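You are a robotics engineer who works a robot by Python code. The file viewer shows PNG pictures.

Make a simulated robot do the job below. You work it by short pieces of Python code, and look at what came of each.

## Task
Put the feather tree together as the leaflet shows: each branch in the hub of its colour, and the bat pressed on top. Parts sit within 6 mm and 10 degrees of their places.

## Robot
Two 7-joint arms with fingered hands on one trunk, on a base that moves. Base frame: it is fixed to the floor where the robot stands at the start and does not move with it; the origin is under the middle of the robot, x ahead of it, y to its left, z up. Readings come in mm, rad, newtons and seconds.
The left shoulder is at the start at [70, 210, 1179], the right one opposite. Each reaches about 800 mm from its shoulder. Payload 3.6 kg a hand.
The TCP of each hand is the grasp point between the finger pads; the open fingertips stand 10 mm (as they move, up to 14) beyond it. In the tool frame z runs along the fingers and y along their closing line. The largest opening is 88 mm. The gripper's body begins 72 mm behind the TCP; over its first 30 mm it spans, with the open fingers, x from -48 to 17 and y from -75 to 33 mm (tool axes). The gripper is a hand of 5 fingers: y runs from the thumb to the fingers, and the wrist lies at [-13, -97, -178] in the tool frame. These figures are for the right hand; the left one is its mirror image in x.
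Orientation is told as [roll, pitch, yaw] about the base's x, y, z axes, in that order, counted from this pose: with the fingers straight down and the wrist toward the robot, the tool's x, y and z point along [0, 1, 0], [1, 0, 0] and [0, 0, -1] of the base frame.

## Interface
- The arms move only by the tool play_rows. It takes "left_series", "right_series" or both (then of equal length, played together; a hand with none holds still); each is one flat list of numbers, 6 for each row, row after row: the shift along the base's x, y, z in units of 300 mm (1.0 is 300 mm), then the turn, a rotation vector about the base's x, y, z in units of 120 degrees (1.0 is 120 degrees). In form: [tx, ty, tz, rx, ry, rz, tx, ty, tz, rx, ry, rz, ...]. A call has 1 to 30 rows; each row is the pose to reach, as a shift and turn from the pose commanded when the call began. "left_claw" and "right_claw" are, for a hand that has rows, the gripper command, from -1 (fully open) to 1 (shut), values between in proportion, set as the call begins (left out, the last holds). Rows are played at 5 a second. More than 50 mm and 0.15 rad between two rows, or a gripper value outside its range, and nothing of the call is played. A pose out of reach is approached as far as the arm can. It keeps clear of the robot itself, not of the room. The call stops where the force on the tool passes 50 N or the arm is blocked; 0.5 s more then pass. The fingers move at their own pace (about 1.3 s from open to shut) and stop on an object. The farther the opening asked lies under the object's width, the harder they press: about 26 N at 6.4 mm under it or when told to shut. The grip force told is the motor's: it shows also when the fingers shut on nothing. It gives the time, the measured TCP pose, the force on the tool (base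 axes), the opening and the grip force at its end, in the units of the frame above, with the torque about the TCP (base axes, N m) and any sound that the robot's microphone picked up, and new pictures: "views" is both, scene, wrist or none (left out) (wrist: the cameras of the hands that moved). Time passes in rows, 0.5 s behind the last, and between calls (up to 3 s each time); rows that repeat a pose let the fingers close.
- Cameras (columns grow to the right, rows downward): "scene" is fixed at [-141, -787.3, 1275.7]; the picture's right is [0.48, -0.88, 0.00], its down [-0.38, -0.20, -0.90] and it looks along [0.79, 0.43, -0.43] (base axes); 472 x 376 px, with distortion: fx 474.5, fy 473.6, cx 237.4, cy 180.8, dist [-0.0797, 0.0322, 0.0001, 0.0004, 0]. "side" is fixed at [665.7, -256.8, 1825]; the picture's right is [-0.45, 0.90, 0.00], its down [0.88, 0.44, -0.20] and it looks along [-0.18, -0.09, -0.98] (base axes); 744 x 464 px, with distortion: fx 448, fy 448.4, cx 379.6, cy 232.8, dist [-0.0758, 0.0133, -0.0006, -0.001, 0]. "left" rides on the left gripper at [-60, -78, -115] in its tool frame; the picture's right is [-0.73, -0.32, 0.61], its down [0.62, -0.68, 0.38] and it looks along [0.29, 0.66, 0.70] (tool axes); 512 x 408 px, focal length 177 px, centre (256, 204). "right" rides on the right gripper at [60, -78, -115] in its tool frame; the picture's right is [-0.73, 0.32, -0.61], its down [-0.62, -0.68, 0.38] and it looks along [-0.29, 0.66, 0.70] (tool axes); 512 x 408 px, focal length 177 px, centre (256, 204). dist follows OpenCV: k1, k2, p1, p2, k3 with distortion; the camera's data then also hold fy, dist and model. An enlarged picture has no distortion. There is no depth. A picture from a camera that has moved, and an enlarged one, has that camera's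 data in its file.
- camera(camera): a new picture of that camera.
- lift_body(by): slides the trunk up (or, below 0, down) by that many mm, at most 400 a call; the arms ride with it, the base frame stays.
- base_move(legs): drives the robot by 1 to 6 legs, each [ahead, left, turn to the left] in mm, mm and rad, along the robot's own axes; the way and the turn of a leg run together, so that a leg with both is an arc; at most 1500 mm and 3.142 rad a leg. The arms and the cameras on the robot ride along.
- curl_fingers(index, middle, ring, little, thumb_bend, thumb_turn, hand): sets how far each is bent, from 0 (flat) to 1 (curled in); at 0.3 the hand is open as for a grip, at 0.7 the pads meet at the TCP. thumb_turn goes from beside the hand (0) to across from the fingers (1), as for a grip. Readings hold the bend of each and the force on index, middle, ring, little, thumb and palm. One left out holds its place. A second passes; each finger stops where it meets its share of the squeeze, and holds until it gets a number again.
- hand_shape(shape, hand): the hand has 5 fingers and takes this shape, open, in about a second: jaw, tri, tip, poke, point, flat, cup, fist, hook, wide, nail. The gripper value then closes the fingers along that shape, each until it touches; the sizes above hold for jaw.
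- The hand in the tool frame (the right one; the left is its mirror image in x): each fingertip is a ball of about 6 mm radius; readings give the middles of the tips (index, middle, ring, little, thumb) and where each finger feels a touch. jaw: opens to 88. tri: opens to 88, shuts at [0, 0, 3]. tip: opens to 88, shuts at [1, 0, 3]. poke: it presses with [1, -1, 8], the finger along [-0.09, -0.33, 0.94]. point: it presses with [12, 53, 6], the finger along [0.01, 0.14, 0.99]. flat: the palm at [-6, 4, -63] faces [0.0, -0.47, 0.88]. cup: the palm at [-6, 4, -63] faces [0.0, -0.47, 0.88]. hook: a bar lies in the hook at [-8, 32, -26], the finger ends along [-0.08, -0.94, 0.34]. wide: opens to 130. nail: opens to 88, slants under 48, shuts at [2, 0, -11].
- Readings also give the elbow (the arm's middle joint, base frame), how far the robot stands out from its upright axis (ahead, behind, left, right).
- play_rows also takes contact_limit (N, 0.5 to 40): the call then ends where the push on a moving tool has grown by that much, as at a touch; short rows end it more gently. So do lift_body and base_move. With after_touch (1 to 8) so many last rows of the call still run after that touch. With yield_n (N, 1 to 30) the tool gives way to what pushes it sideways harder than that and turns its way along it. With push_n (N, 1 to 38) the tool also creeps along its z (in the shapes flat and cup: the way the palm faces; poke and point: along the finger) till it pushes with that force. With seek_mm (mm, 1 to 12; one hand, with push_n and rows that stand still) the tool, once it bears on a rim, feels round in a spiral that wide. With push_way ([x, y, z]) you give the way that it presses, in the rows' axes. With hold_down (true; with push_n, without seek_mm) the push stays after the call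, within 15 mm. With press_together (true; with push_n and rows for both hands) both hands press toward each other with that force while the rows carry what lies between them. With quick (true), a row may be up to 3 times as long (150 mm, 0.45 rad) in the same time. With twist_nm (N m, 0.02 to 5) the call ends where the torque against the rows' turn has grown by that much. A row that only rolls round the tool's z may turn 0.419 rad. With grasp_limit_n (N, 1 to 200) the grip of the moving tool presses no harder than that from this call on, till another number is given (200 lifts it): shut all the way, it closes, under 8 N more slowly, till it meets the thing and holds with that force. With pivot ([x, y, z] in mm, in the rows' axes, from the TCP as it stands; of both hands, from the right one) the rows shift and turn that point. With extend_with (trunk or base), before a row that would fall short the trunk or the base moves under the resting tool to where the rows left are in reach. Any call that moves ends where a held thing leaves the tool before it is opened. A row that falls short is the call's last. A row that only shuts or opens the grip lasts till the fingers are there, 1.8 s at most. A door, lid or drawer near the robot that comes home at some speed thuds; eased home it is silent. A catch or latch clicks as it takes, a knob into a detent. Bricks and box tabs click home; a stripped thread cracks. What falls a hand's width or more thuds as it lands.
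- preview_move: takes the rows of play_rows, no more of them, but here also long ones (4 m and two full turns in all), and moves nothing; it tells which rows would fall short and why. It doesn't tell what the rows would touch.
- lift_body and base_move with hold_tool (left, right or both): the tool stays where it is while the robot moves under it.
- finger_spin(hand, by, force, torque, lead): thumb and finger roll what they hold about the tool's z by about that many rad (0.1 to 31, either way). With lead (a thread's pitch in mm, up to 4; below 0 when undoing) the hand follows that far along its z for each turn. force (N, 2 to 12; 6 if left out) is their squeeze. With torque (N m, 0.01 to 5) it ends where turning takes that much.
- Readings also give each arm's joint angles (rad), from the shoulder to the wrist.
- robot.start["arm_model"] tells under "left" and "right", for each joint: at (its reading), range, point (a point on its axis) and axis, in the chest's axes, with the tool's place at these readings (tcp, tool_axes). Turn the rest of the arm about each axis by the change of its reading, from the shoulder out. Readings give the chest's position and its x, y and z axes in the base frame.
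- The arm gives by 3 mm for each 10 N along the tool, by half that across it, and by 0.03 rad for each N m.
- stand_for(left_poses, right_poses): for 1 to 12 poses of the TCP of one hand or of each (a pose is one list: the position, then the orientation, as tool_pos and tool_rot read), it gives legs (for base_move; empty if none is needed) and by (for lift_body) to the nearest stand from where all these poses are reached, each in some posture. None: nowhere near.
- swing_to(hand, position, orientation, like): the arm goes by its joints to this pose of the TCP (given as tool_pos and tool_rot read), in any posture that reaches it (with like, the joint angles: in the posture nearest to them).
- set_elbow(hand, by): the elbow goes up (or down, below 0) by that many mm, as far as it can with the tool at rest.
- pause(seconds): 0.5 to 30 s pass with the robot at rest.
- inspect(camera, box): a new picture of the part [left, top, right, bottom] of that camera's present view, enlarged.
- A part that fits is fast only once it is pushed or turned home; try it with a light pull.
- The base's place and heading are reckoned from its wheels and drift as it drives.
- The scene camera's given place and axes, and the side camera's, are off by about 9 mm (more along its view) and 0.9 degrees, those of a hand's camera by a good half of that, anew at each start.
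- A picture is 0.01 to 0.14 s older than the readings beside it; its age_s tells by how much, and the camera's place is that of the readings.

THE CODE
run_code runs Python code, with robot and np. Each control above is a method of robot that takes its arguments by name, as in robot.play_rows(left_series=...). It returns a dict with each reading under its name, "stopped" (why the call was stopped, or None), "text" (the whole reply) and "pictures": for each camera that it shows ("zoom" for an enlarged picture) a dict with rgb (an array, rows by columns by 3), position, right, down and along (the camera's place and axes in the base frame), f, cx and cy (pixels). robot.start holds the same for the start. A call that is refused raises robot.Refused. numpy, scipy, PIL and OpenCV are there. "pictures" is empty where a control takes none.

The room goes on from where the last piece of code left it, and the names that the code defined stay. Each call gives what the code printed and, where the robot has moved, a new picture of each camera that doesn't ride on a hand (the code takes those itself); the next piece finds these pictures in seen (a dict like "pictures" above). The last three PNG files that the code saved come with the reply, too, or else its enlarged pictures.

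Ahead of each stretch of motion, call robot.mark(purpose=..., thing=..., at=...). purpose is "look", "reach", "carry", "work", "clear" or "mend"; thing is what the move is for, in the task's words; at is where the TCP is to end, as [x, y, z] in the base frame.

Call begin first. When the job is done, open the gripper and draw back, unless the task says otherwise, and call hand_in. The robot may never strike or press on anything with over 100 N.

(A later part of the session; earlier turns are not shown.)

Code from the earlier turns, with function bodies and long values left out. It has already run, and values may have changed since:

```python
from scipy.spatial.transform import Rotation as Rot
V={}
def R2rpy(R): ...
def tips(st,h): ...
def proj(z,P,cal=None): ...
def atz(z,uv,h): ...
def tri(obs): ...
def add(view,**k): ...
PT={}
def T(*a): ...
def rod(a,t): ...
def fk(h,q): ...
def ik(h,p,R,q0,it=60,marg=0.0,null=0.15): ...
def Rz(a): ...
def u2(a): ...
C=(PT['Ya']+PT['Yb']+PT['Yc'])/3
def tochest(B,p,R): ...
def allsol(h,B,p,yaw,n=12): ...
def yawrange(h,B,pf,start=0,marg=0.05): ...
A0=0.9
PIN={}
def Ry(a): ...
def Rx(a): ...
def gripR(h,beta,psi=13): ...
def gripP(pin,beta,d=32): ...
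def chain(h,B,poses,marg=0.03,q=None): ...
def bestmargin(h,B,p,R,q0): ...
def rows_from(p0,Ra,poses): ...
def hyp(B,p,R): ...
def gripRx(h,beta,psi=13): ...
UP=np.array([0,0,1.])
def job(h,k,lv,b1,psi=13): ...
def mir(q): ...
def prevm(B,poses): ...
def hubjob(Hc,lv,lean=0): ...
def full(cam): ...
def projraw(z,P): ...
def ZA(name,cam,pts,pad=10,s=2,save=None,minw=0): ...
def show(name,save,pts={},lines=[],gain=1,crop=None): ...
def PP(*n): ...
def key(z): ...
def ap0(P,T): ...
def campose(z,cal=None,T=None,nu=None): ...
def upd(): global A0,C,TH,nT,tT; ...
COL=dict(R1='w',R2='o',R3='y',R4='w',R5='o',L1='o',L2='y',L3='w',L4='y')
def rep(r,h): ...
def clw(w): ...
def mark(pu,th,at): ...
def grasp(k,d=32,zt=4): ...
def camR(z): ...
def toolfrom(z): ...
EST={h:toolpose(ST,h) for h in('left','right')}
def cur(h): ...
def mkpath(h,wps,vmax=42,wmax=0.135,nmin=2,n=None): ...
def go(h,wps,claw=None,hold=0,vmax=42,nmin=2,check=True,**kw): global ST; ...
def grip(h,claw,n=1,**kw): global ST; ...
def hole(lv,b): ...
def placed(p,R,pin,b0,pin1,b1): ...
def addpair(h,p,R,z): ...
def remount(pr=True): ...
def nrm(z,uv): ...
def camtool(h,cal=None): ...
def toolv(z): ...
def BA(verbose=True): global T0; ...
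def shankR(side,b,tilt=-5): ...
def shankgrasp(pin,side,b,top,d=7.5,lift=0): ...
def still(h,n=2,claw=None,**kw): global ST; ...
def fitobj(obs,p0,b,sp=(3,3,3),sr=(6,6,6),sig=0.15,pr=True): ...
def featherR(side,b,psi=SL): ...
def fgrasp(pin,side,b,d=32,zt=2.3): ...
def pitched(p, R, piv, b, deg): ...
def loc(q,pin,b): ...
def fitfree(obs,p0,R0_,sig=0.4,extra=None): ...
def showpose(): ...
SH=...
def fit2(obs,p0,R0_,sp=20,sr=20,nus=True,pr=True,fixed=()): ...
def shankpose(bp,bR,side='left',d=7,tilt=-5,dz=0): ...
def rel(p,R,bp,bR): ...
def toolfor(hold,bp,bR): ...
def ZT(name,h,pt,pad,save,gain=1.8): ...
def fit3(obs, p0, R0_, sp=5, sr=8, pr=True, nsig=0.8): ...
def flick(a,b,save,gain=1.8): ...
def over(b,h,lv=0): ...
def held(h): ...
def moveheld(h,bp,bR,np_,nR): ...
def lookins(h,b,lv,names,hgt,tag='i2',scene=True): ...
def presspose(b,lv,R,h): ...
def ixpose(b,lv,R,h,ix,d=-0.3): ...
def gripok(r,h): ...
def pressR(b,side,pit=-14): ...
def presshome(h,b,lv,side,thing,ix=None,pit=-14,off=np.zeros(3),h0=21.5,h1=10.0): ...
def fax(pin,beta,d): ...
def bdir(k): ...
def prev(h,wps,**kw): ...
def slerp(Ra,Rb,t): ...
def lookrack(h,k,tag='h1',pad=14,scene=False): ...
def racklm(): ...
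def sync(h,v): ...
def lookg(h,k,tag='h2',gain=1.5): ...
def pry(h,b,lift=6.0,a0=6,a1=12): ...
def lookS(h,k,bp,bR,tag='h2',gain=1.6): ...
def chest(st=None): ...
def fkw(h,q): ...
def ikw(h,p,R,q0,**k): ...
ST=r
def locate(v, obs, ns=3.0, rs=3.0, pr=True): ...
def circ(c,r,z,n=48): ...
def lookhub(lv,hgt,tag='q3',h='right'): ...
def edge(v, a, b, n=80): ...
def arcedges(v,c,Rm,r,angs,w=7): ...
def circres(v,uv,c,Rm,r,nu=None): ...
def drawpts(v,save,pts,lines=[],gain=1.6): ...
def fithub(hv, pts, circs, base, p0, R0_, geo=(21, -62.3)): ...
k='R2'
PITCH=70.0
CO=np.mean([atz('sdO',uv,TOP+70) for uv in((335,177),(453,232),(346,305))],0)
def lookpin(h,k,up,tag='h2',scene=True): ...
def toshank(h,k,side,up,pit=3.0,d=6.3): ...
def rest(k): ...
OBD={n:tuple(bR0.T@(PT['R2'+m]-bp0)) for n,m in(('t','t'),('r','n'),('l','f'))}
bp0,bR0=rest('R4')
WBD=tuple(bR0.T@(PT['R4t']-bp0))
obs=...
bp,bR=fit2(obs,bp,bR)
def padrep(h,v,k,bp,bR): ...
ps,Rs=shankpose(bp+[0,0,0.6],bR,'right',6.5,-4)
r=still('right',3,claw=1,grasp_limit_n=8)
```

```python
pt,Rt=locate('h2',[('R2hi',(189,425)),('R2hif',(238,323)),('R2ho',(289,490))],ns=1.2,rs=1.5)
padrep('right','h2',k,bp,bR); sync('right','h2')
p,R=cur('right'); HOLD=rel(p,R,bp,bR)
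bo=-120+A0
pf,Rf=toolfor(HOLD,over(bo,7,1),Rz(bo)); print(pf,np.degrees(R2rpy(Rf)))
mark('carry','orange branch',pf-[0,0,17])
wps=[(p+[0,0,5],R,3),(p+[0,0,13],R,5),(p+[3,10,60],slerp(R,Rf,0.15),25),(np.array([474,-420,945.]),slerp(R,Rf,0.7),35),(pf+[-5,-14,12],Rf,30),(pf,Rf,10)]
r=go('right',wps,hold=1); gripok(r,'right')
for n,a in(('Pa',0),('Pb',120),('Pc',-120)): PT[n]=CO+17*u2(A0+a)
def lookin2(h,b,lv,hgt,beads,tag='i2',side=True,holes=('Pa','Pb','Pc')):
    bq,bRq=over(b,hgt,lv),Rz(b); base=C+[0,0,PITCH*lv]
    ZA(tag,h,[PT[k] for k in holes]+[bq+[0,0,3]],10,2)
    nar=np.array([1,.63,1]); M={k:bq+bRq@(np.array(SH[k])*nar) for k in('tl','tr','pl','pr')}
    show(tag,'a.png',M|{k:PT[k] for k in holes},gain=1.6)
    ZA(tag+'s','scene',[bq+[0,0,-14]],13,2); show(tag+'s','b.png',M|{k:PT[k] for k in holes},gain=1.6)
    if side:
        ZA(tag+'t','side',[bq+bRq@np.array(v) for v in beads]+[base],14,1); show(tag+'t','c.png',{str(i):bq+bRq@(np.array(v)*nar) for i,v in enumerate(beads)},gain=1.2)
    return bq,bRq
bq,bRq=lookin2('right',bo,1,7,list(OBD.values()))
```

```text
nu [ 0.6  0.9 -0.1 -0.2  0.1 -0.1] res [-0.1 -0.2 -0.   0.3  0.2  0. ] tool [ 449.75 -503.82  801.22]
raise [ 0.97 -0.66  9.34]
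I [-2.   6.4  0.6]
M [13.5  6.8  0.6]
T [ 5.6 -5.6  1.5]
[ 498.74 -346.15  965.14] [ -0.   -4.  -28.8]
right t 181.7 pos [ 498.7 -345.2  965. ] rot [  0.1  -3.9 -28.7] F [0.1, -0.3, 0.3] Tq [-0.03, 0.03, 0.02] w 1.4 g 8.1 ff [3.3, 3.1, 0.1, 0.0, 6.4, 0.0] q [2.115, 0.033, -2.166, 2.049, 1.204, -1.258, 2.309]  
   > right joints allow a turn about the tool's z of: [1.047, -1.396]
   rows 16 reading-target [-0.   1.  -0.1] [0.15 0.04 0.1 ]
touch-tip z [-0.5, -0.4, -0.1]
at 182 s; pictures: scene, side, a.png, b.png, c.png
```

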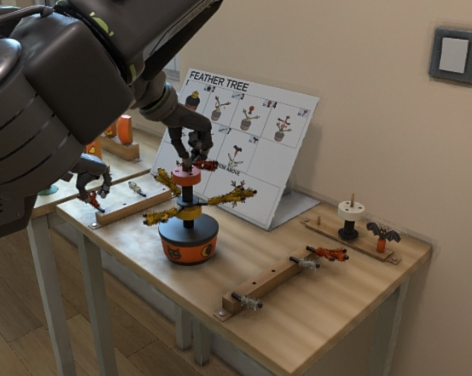

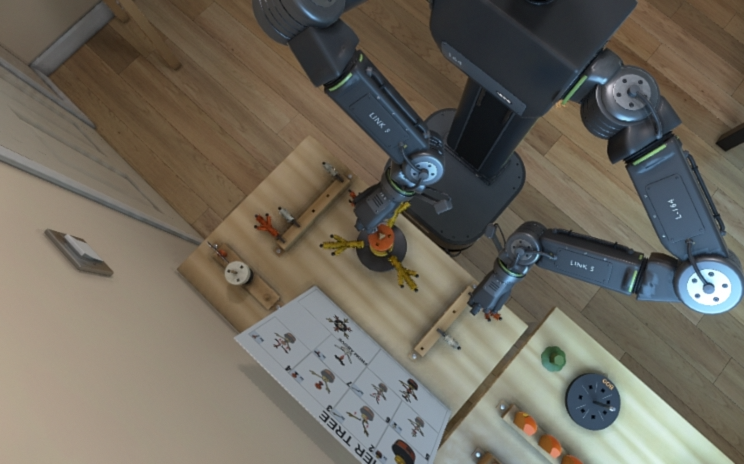

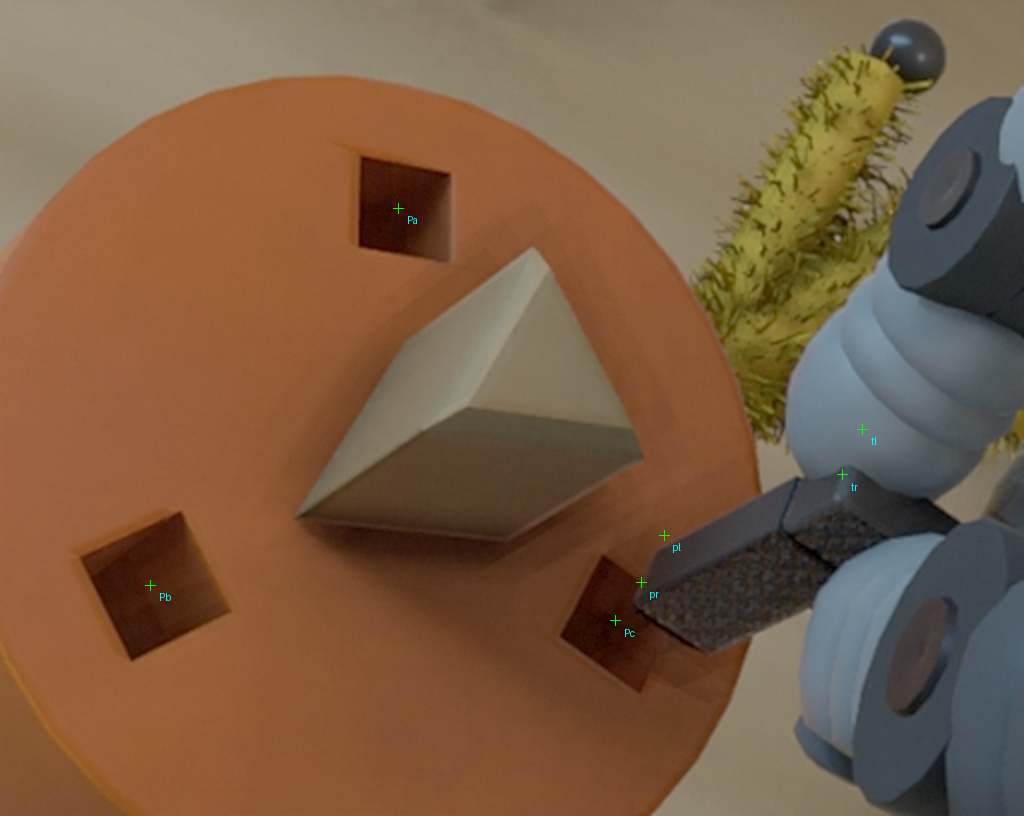

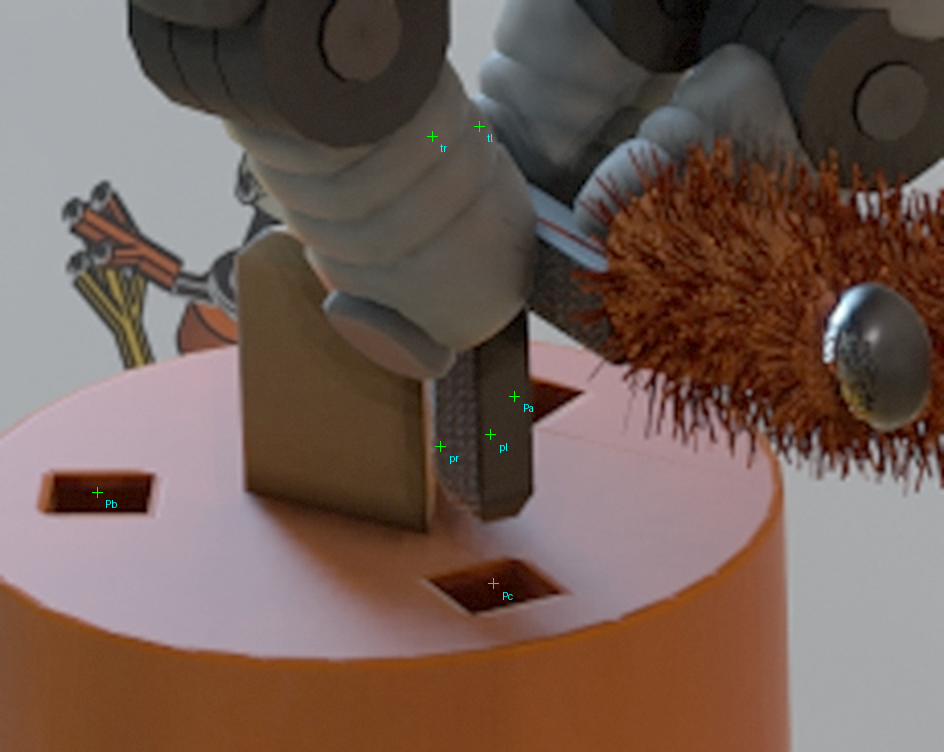

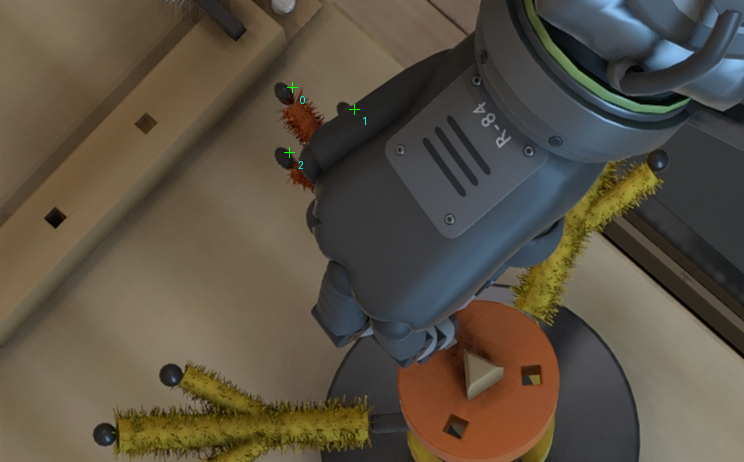

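```python
for n,a,c in(('Pa',(404,207),None),('Pb',(155,584),(97,493)),('Pc',(622,623),(496,586))):
    print(n,atz('i2',a,CO[2])-PT[n], None if c is None else proj(V['i2s'],PT[n])-c)
for n in('Pa','Pb','Pc'): PT[n]=PT[n]+np.array([0.05,-0.08,-0.1])
CO=CO+np.array([0.05,-0.08,-0.1]); CC=[C.copy(),CO.copy(),CO+[0,0,70]]
def over(b,h,lv=0): return CC[lv]+17*u2(b)+(19.8+h)*UP
def ixpose(b,lv,R,h,ix,d=-0.3): return CC[lv]+(17+d)*u2(b)+h*UP-R@ix
def tiperr(bp,bR,b,lv): return loc(bp+bR@SH['pt'],CC[lv]+17*u2(b),b)
obs=[('i2','Pa',(404,207),0.25),('i2','Pb',(155,584),0.25),('i2','Pc',(622,623),0.3),('i2','tl',(853,467),0.5),('i2','jl',(799,478),0.3),('i2','jr',(782,527),0.3),('i2','jor',(837,567),0.3),('i2','pl',(659,551)),('i2','pr',(636,607)),('i2','por',(709,654)),
('i2s','pr',(436,470),0.4),('i2s','por',(479,503),0.3),('i2s','pol',(533,494),0.3),('i2s','cor',(482,521),0.3),('i2s',OBD['r'],(878,356),0.8),
('i2t',OBD['t'],(284,93),1.0),('i2t',OBD['l'],(284,157),1.2)]
bp,bR=fit3(obs,bq,bRq); print(tiperr(bp,bR,bo,1),bo)
```

```text
Pa [ 0.18 -0.37  0.  ] None
Pb [ 0.1  -0.24  0.  ] [ 0.45 -0.57]
Pc [-0.1  -0.45  0.  ] [-2.32 -2.01]
origin [ 500.39 -340.83  959.79] tip [ 500.43 -340.88  939.99] yaw,pitch(tip down),roll [-116.39   -0.08    0.18] narrow 0.65 sd [0.25 0.23 0.17 0.77 0.47 0.57] 
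  res/sig [-0.2  0.4  0.3  0.2 -0.4 -0.5  0.  -1.8 -0.  -0.1 -0.7  0.3  2.9  2.3 -0.6  0.9 -0.2 -1.  -0.5 -0.9  0.   0.7  0.3  0.2 -0.4 -0.6  0.1  0.4 -0.5
 -0.8  0.1  0.  -0.2  0.5]
[ 0.44 -0.77  5.58] -118.79707449802108
at 182 s; pictures: none, as the robot has not moved
```

```python
def insert(h,v,bp,bR,b,lv,thing,depth=11.3,h1=1.8):
    sync(h,v); p1,R1=moveheld(h,bp,bR,over(b,h1,lv),Rz(b)); p2=p1-[0,0,h1+depth]
    mark('carry',thing,p2)
    r=go(h,[(p1,R1,2.2),(p2,R1,3.2)],contact_limit=4); gripok(r,h); return r
r=insert('right','i2',bp,bR,bo,1,'orange branch')
bq,bRq=lookin2('right',bo,1,-11.3,[],side=False)
```

```text
right t 183.7 pos [ 498.9 -345.3  950.4] rot [  0.1  -3.9 -31.1] F [0.3, 0.5, 0.3] Tq [-0.04, -0.01, -0.01] w 1.4 g 7.8 ff [3.2, 3.1, 0.0, 0.0, 6.3, 0.0] q [2.077, 0.009, -2.18, 2.019, 1.199, -1.278, 2.349]  
   > right joints allow a turn about the tool's z of: [1.047, -1.571]
   rows 8 reading-target [-0.4  0.8  4. ] [-0.05 -0.06  0.09]
touch-tip z [-0.8, -0.8, -0.4]
at 184 s; pictures: scene, side, a.png, b.png
```

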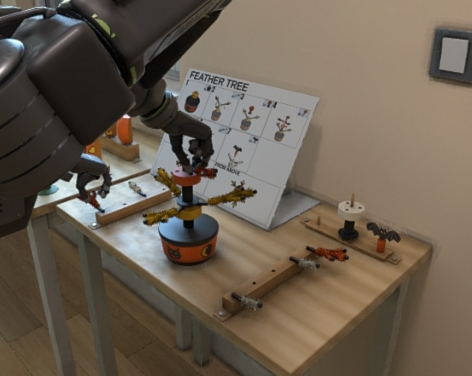

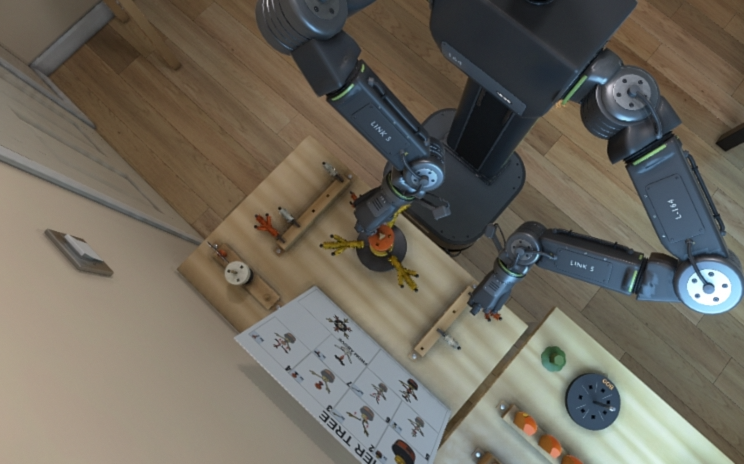

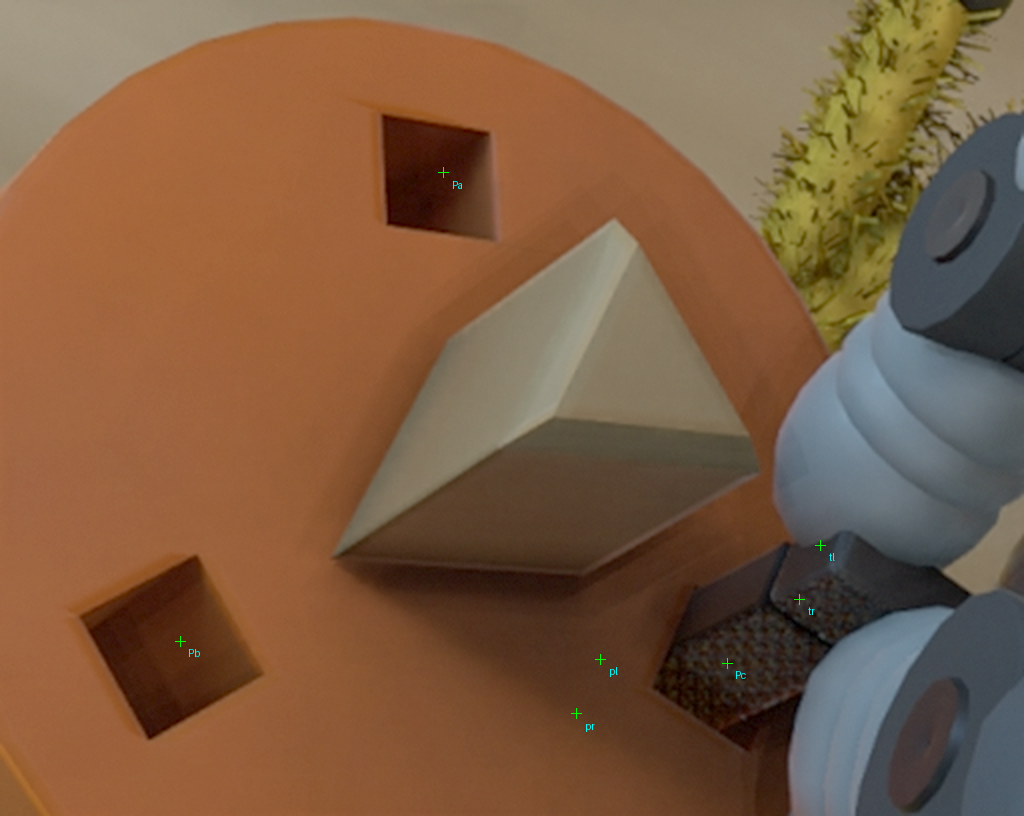

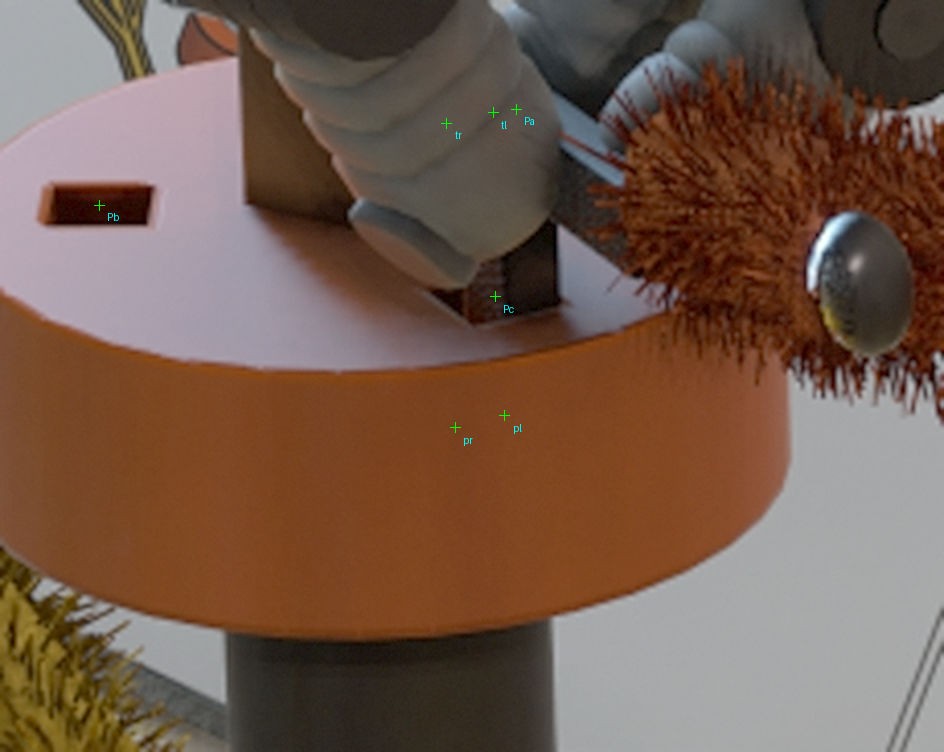

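```python
locate('i2',[('Pa',(438,173)),('Pb',(171,644))],ns=1.2,rs=1.5); sync('right','i2')
def presshome(h,b,lv,side,thing,ix=None,pit=-14,d=-0.3,off=np.zeros(3),h0=22,h1=9.3):
    if ix is None: ix=np.array([-7 if h=='left' else 7,2.4,3.1])
    p,R=cur(h); R4=pressR(b,side,pit)
    pa=ixpose(b,lv,R4,h0+2,ix,d)+off; pb=ixpose(b,lv,R4,h1,ix,d)+off
    mark('work',thing,pb)
    go(h,[(p+[0,0,0.3],R,0.3),(p+[0,0,8],R,8),(pa,R4,8)],claw=clw(13))
    return go(h,[(ixpose(b,lv,R4,h0,ix,d)+off,R4,2),(pb,R4,3.5)],claw=1,contact_limit=4)
r=presshome('right',bo,1,'right','orange branch',pit=-11,d=1.3)
bq,bRq=lookin2('right',bo,1,-16.3,[],side=False)
print(r['right_fingertips'],r.get('right_touch'))
```

```text
nu [ 0.3 -0.   0.3  0.   0.  -0. ] res [-0.2  0.1  0.2 -0.1] tool [ 500.31 -346.74  948.59]
right t 186.3 pos [ 493.5 -345.3  965.3] rot [-11.1  -3.9 -28. ] F [0.0, -0.1, -0.9] Tq [0.02, 0.0, 0.04] w 13.4 g 0.0 ff [0.0, 0.0, 0.1, 0.1, 0.0, 0.1] q [2.086, -0.044, -2.129, 1.95, 1.332, -1.393, 2.136]  
   > right joints allow a turn about the tool's z of: [0.524, -2.967]
   rows 6 reading-target [-1.9  1.   2.7] [-0.01  0.04  0.01]
right t 188.7 pos [ 493.2 -346.4  949.8] rot [-11.   -4.1 -27.9] F [-0.1, -0.7, 3.0] Tq [-0.03, -0.07, 0.03] w 0.0 g 7.9 ff [0.0, 0.0, 0.1, 0.0, 0.1, 0.0] q [2.039, -0.051, -2.14, 1.939, 1.29, -1.405, 2.155]  
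   > right joints allow a turn about the tool's z of: [0.524, -1.396]
   rows 7 reading-target [-2.2 -0.1  1.9] [-0.07 -0.19  0.13]
[[7.8, 3.1, 3.2], [-7.7, 0.8, 3.4], [-21.4, -3.3, -55.5], [-30.8, -4.8, -58.5], [-0.4, -2.2, 1.9]] None
at 189 s; pictures: scene, side, a.png, b.png
```

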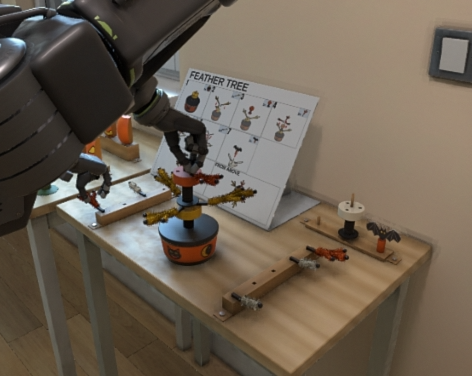

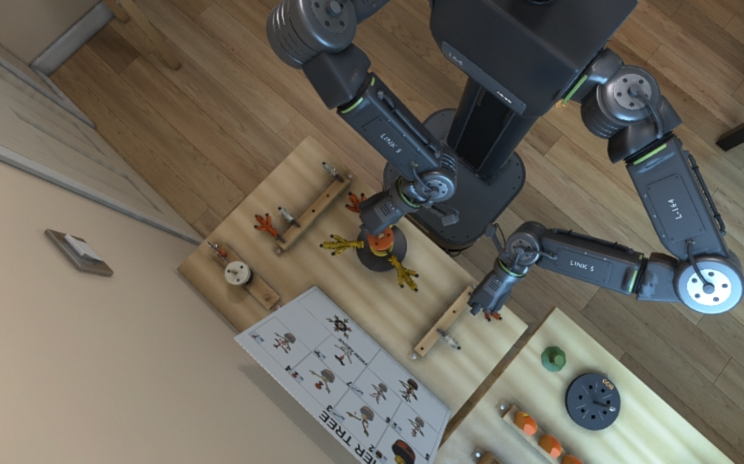

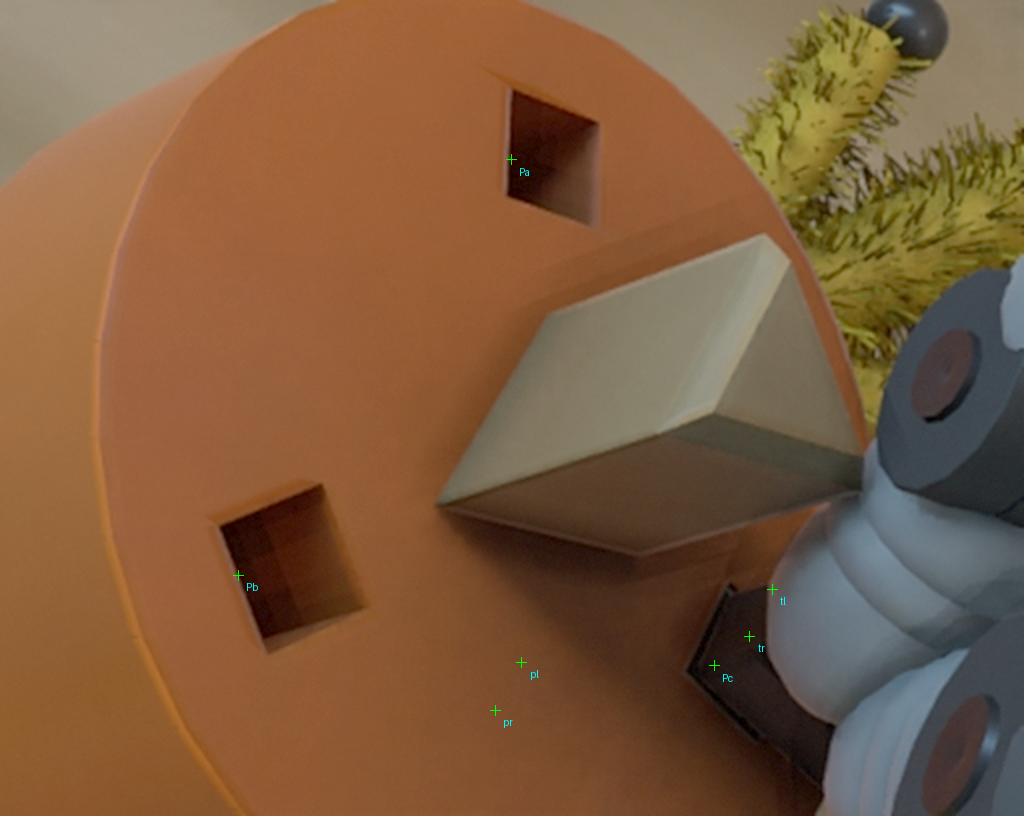

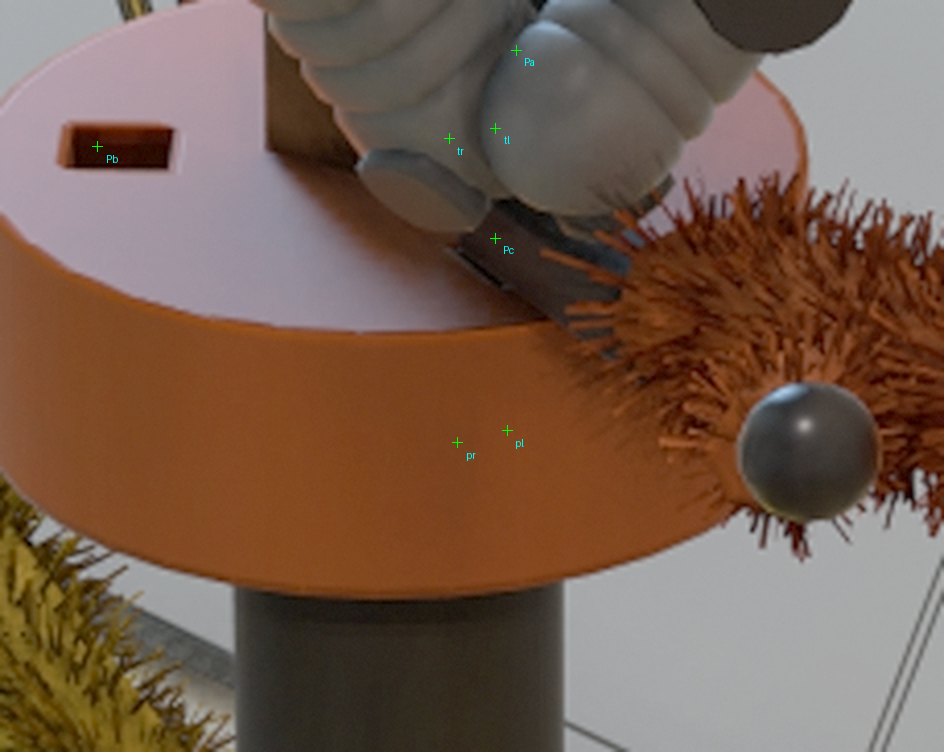

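```python
k='R5'; b=bdir(k); pg,Rg=fgrasp(PIN[k],'right',b,30); pg=pg+[0,0,1.0]; print(pg,np.degrees(R2rpy(Rg)))
p,R=cur('right')
wps=[(p+[1,-1,26],R,16),(np.array([540,-440,965.]),slerp(R,Rg,0.5)),(np.array([582,-545,880.]),Rg),(pg-22*Rg[:,2],Rg,22)]
mark('reach','orange branch',pg)
r=go('right',wps,claw=clw(21),hold=1)
lookrack('right','R5',tag='u1')
z=ZA('scO','scene',[C+[0,0,95],C-[0,0,10]],6,2); show('scO','b.png',{n:PT[n] for n in('Pa','Pb','Pc')},gain=1.5)
z=ZA('sdO','side',[C+[0,0,70]+50*u2(a) for a in(0,90,180,270)],4,1); show('sdO','c.png',{n:PT[n] for n in('Pa','Pb','Pc')},gain=1.2)
```

```text
[ 587.83 -566.11  796.17] [-12.83  -3.9  -14.92]
right t 191.8 pos [ 585.6 -561.1  818.6] rot [-12.9  -3.7 -15. ] F [-0.4, -0.2, -0.4] Tq [0.02, -0.02, -0.01] w 20.4 g 0.1 ff [0.1, 0.1, 0.0, 0.0, 0.0, 0.0] q [1.573, 0.517, -2.173, 1.632, 0.637, -1.025, 1.559]  
   > right joints allow a turn about the tool's z of: [1.222, -0.698]
   rows 14 reading-target [-2.1 -0.1  1. ] [-0.01  0.19 -0.09]
at 192 s; pictures: scene, side, a.png, b.png, c.png
```

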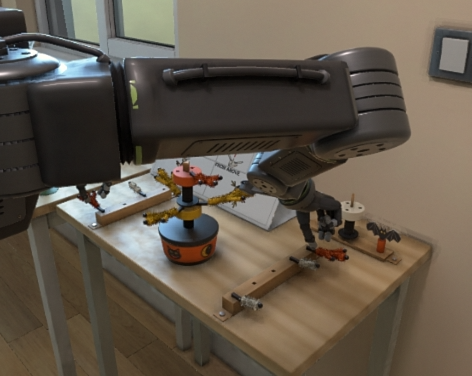

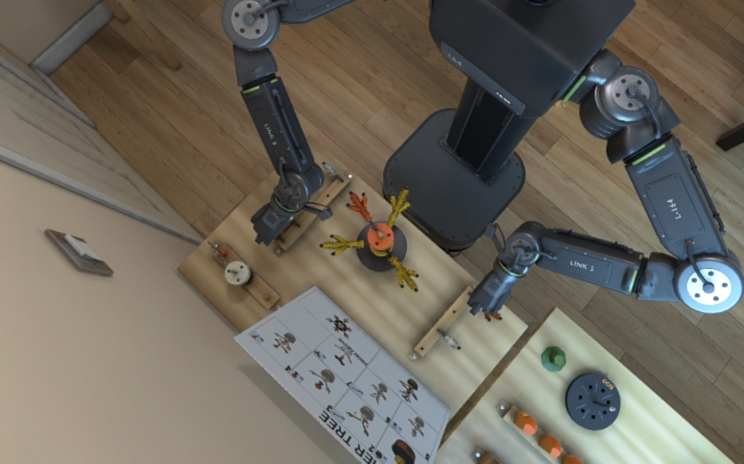

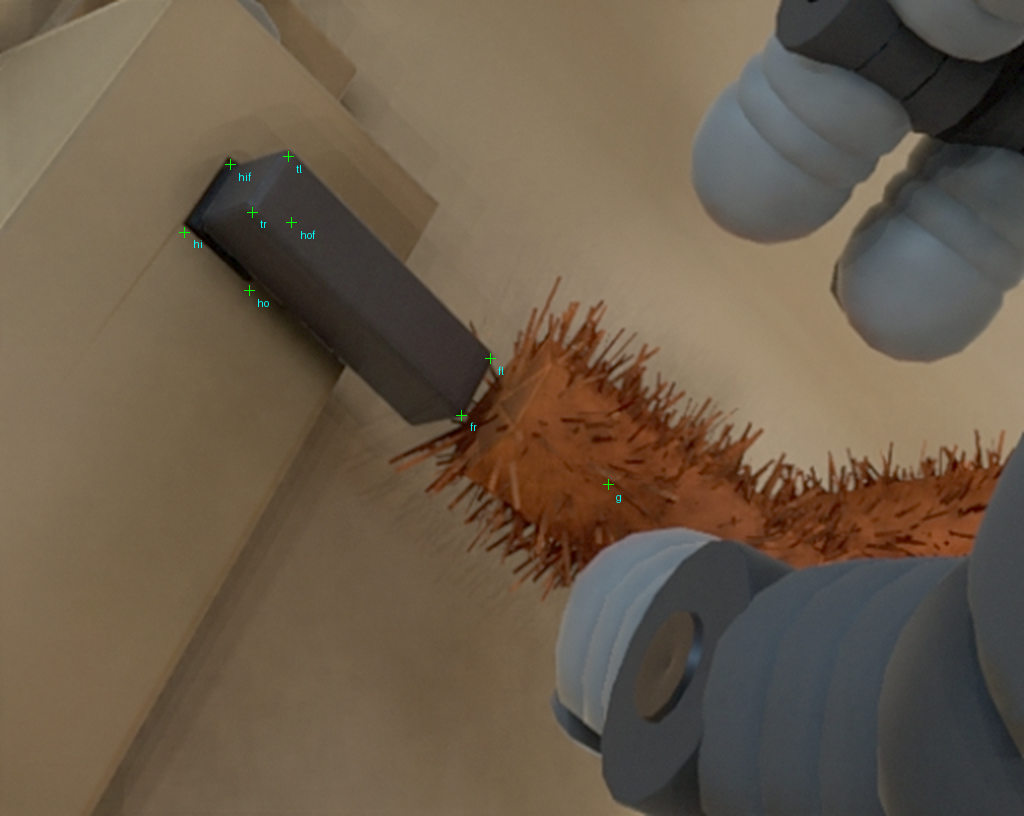

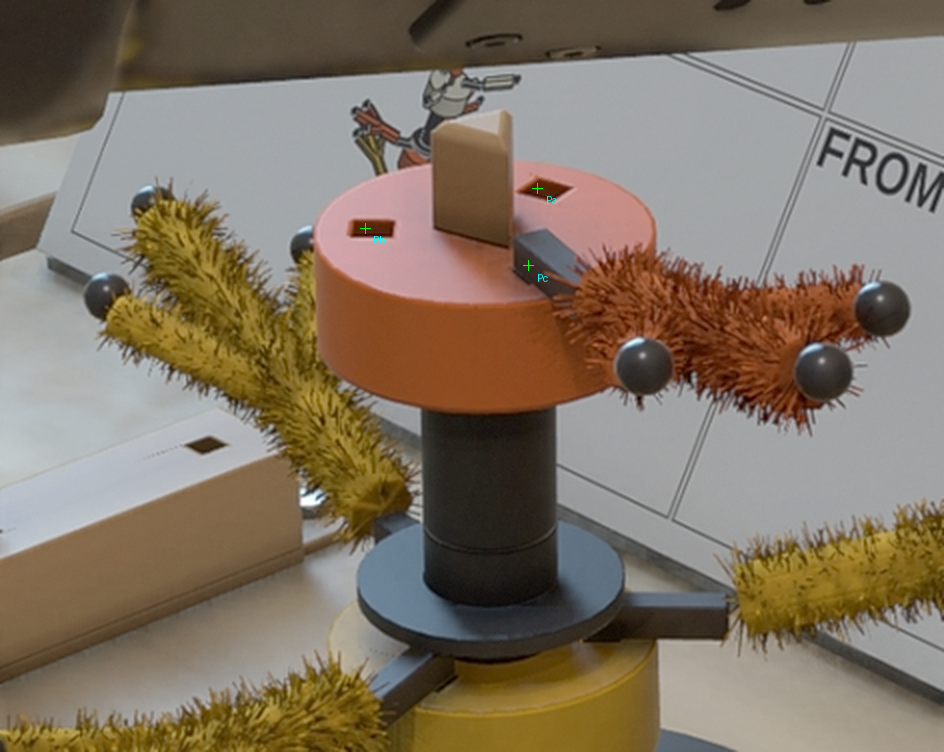

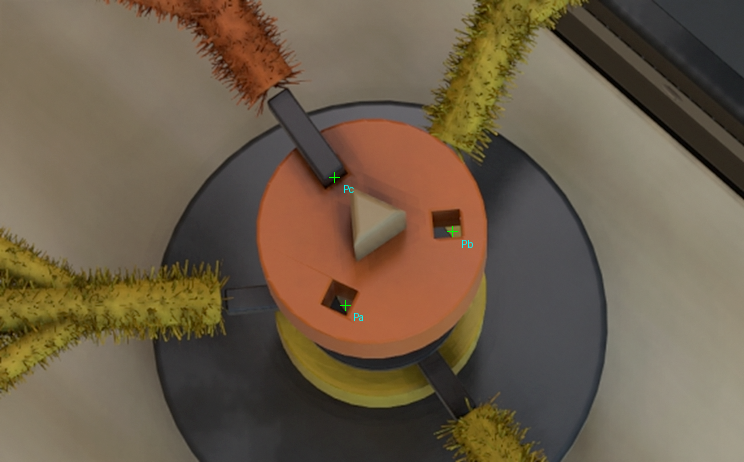

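```python
def updhub(lv,names,obs):
    P={n:tri(o) for n,o in obs.items()}; ang={n:a for n,a in names}
    c=np.mean([P[n]-17*u2(A0+ang[n]) for n in P],0); print('hub',lv,'shift',c-CC[lv],{n:(P[n]-c-17*u2(A0+ang[n])).round(1) for n in P})
    CC[lv]=c
    for n,a in names: PT[n]=P[n] if n in P else c+17*u2(A0+a)
ON=(('Pa',0),('Pb',120),('Pc',-120))
updhub(1,ON,{'Pa':[('sdO',(340,298)),('scO',(545,188))],'Pb':[('sdO',(447,224)),('scO',(371,228))]})
def stemgrip(h,k,side,v,d=30,dz=0.6):
    b=bdir(k); pg,Rg=fgrasp(PIN[k],side,b,d); pg=pg+[0,0,dz]
    sync(h,v); off=cur(h)[0]-np.array(ST[h+'_tool_pos'])
    r=go(h,[(pg-9*Rg[:,2],Rg,10),(pg,Rg,6)],claw=clw(19))
    e=np.array(r[h+'_tool_pos'])+off-pg; print('landed',Rz(b).T@e)
    EST[h]=(pg+e,Rg); mark('work',{'o':'orange','w':'white'}[COL[k]]+' branch',pg+[0,0,7])
    if np.abs(e).max()>1.3: r=go(h,[(pg,Rg,2)],nmin=2,claw=1,grasp_limit_n=12,hold=1)
    else: r=still(h,2,claw=1,grasp_limit_n=12)
    print(r[h+'_fingertips'],r.get(h+'_touch')); return gripok(r,h)
locate('u1',[('R5hi',(184,223)),('R5hif',(230,157)),('R5ho',(249,282))],ns=1.2,rs=1.5)
ok=stemgrip('right','R5','right','u1')
if ok:
    r=pry('right',b,lift=6.5); gripok(r,'right')
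lookpin('right',k,7)
```

```text
hub 1 shift [-0.85 -1.82  0.77] {'Pa': array([ 0.1, -0. , -0. ]), 'Pb': array([-0.1,  0. ,  0. ])}
nu [ 0.1  0.5 -0.1 -0.1  0.  -0. ] res [ 0.2  0.2 -0.1 -0.2 -0.1  0.1] tool [ 586.28 -561.51  817.71]
right t 193.5 pos [ 586.9 -564.9  796.6] rot [-12.9  -3.7 -15. ] F [0.1, -0.1, -0.2] Tq [0.01, 0.0, 0.0] w 19.1 g 0.1 ff [0.1, 0.0, 0.0, 0.0, 0.0, 0.1] q [1.518, 0.504, -2.173, 1.58, 0.597, -0.998, 1.573]  
   > right joints allow a turn about the tool's z of: [1.396, -0.698]
   rows 5 reading-target [-0.9  1.2  0.8] [-0.01  0.19 -0.09]
landed [-0.7  -0.46 -0.05]
right t 194.8 pos [ 586.8 -564.8  796.5] rot [-12.9  -3.7 -15. ] F [-0.1, 0.1, -1.0] Tq [-0.01, 0.02, 0.02] w 9.0 g 11.4 ff [5.2, 5.1, 0.1, 0.0, 10.4, 0.0] q [1.518, 0.504, -2.173, 1.58, 0.597, -0.998, 1.573]  
   > right joints allow a turn about the tool's z of: [1.396, -0.698]
   tips [[7.4, 10.1, 3.1], [-6.8, 8.9, 3.4], [-21.3, -5.9, -49.7], [-29.7, -6.8, -55.0], [0.7, -9.3, 2.1]] touch [[6.9, 6.7, 2.5], [-7.2, 6.3, 3.6], None, None, [-0.5, -6.1, 1.9]] meanF [0.34, 0.18, 0.29]
[[7.4, 10.1, 3.1], [-6.8, 8.9, 3.4], [-21.3, -5.9, -49.7], [-29.7, -6.8, -55.0], [0.7, -9.3, 2.1]] [[6.9, 6.7, 2.5], [-7.2, 6.3, 3.6], None, None, [-0.5, -6.1, 1.9]]
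touch-tip z [-0.6, 0.2, -0.2]
right t 196.7 pos [ 589.3 -566.5  803.8] rot [ -0.9  -3.8 -15.6] F [0.4, -1.3, -0.3] Tq [-0.03, -0.03, 0.02] w 7.6 g 11.9 ff [4.1, 4.7, 0.0, 0.0, 8.9, 0.1] q [1.504, 0.616, -2.131, 1.606, 0.567, -0.81, 1.635]  
   > right joints allow a turn about the tool's z of: [1.745, -0.698]
   rows 7 reading-target [ 1.9 -0.6  1.5] [-0.07  0.19  0.11]
touch-tip z [0.7, 0.2, -0.2]
at 197 s; pictures: scene, side, a.png, b.png
```

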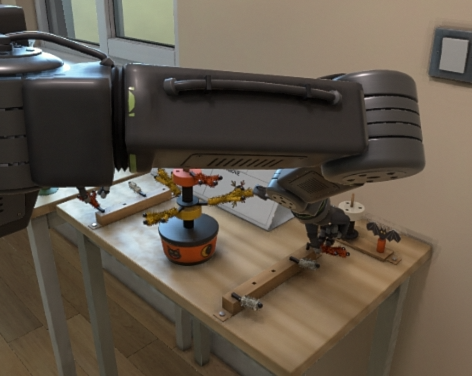

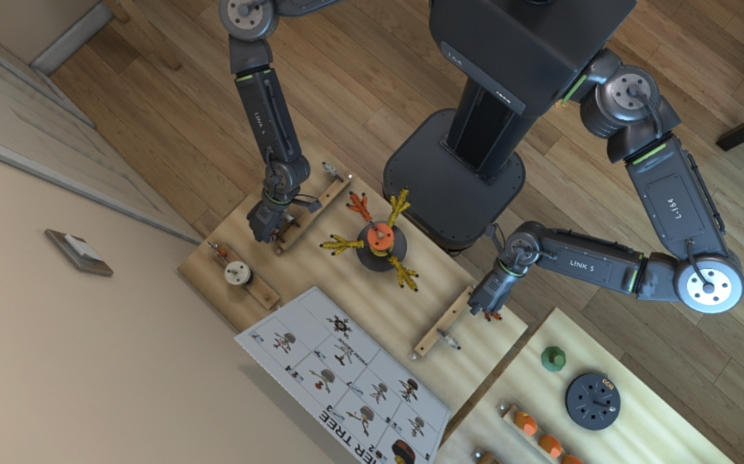

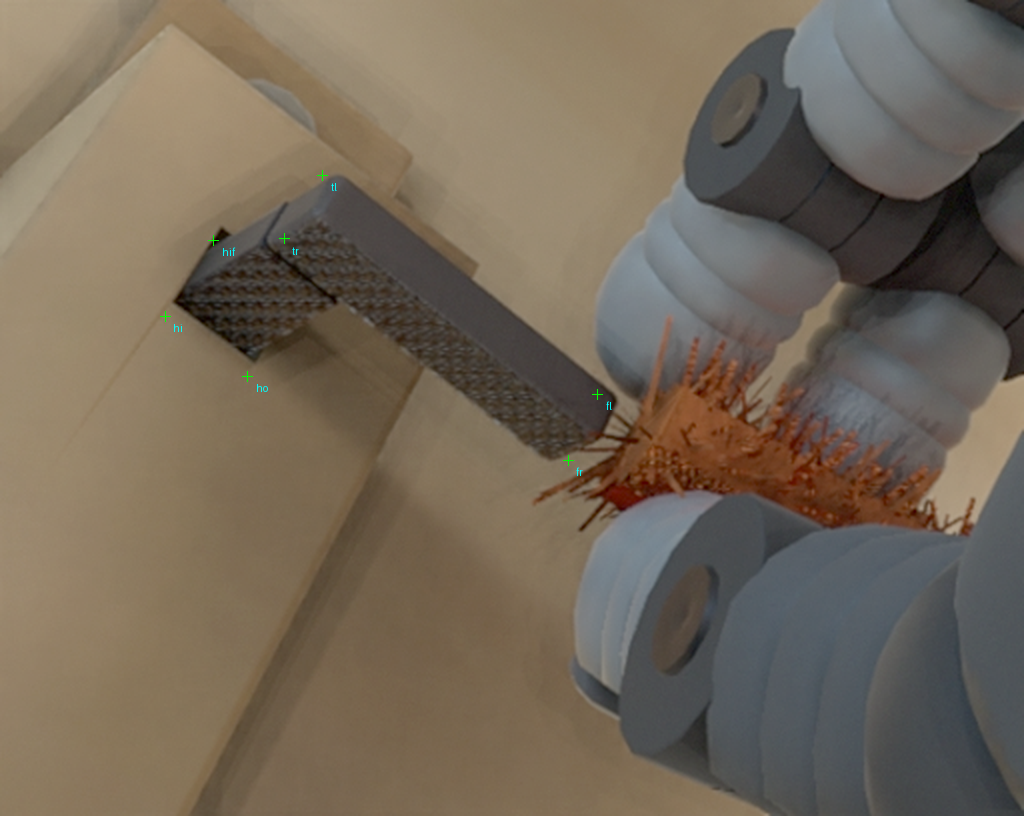

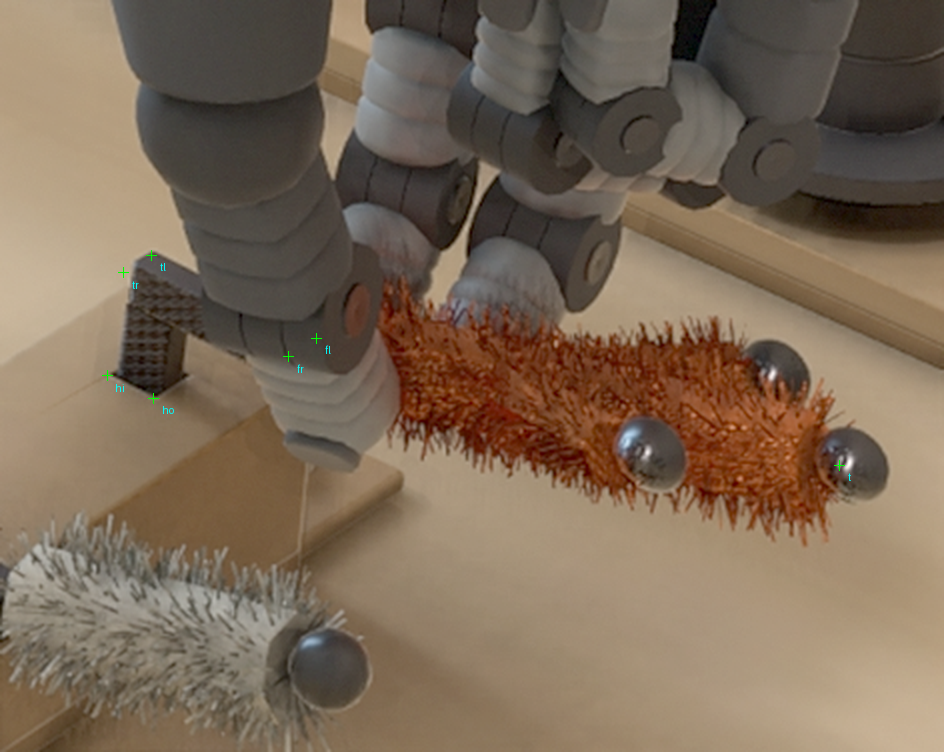

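```python
bp0,bR0=rest(k)
obs=[('h2','R5hi',(174,301),0.25),('h2','R5hif',(221,227),0.25),('h2','R5ho',(252,362),0.25),('h2','tl',(339,174),0.3),('h2','fl',(617,402),0.3),('h2','jl',(287,203)),('h2','jr',(265,243)),('h2','jor',(336,301)),
('h2s','tl',(153,252),0.3),('h2s',OBD['t'],(853,464),0.6),('h2s',OBD['r'],(651,455),0.6)]
bp,bR=fit3(obs,bp0+[0,0,7],bR0); up=loc(bp,bp0,b)[2]; print(up); sync('right','h2')
bp,bR=toshank('right',k,'right',up+0.6,pit=3.8,d=6.6)
lookpin('right',k,up)
```

```text
origin [ 595.65 -538.31  796.99] tip [ 594.81 -537.22  777.24] yaw,pitch(tip down),roll [-105.97    2.37   -3.22] narrow 0.61 sd [0.29 0.18 0.38 2.55 0.48 0.7 ] 
  res/sig [-0.7  0.3 -0.4 -0.1  0.4  0.1  0.1 -0.2 -0.8 -1.1  0.7  0.6  0.2  0.4 -0.  -0.3 -0.5  0.1 -0.4  0.3 -0.1 -0.2]
8.189999259742079
right t 199.0 pos [ 593.4 -542.8  800.7] rot [  3.8  -4.1 -16.3] F [-0.3, -0.4, -0.7] Tq [0.03, -0.04, 0.0] w 18.1 g 0.0 ff [0.1, 0.0, 0.0, 0.1, 0.1, 0.0] q [1.464, 0.606, -2.084, 1.6, 0.545, -0.778, 1.681]  
   > right joints allow a turn about the tool's z of: [1.92, -0.873]
   rows 6 reading-target [-0.5  1.8  0.9] [-0.06 -0.12 -0.2 ]
at 199 s; pictures: scene, side, a.png, b.png
```

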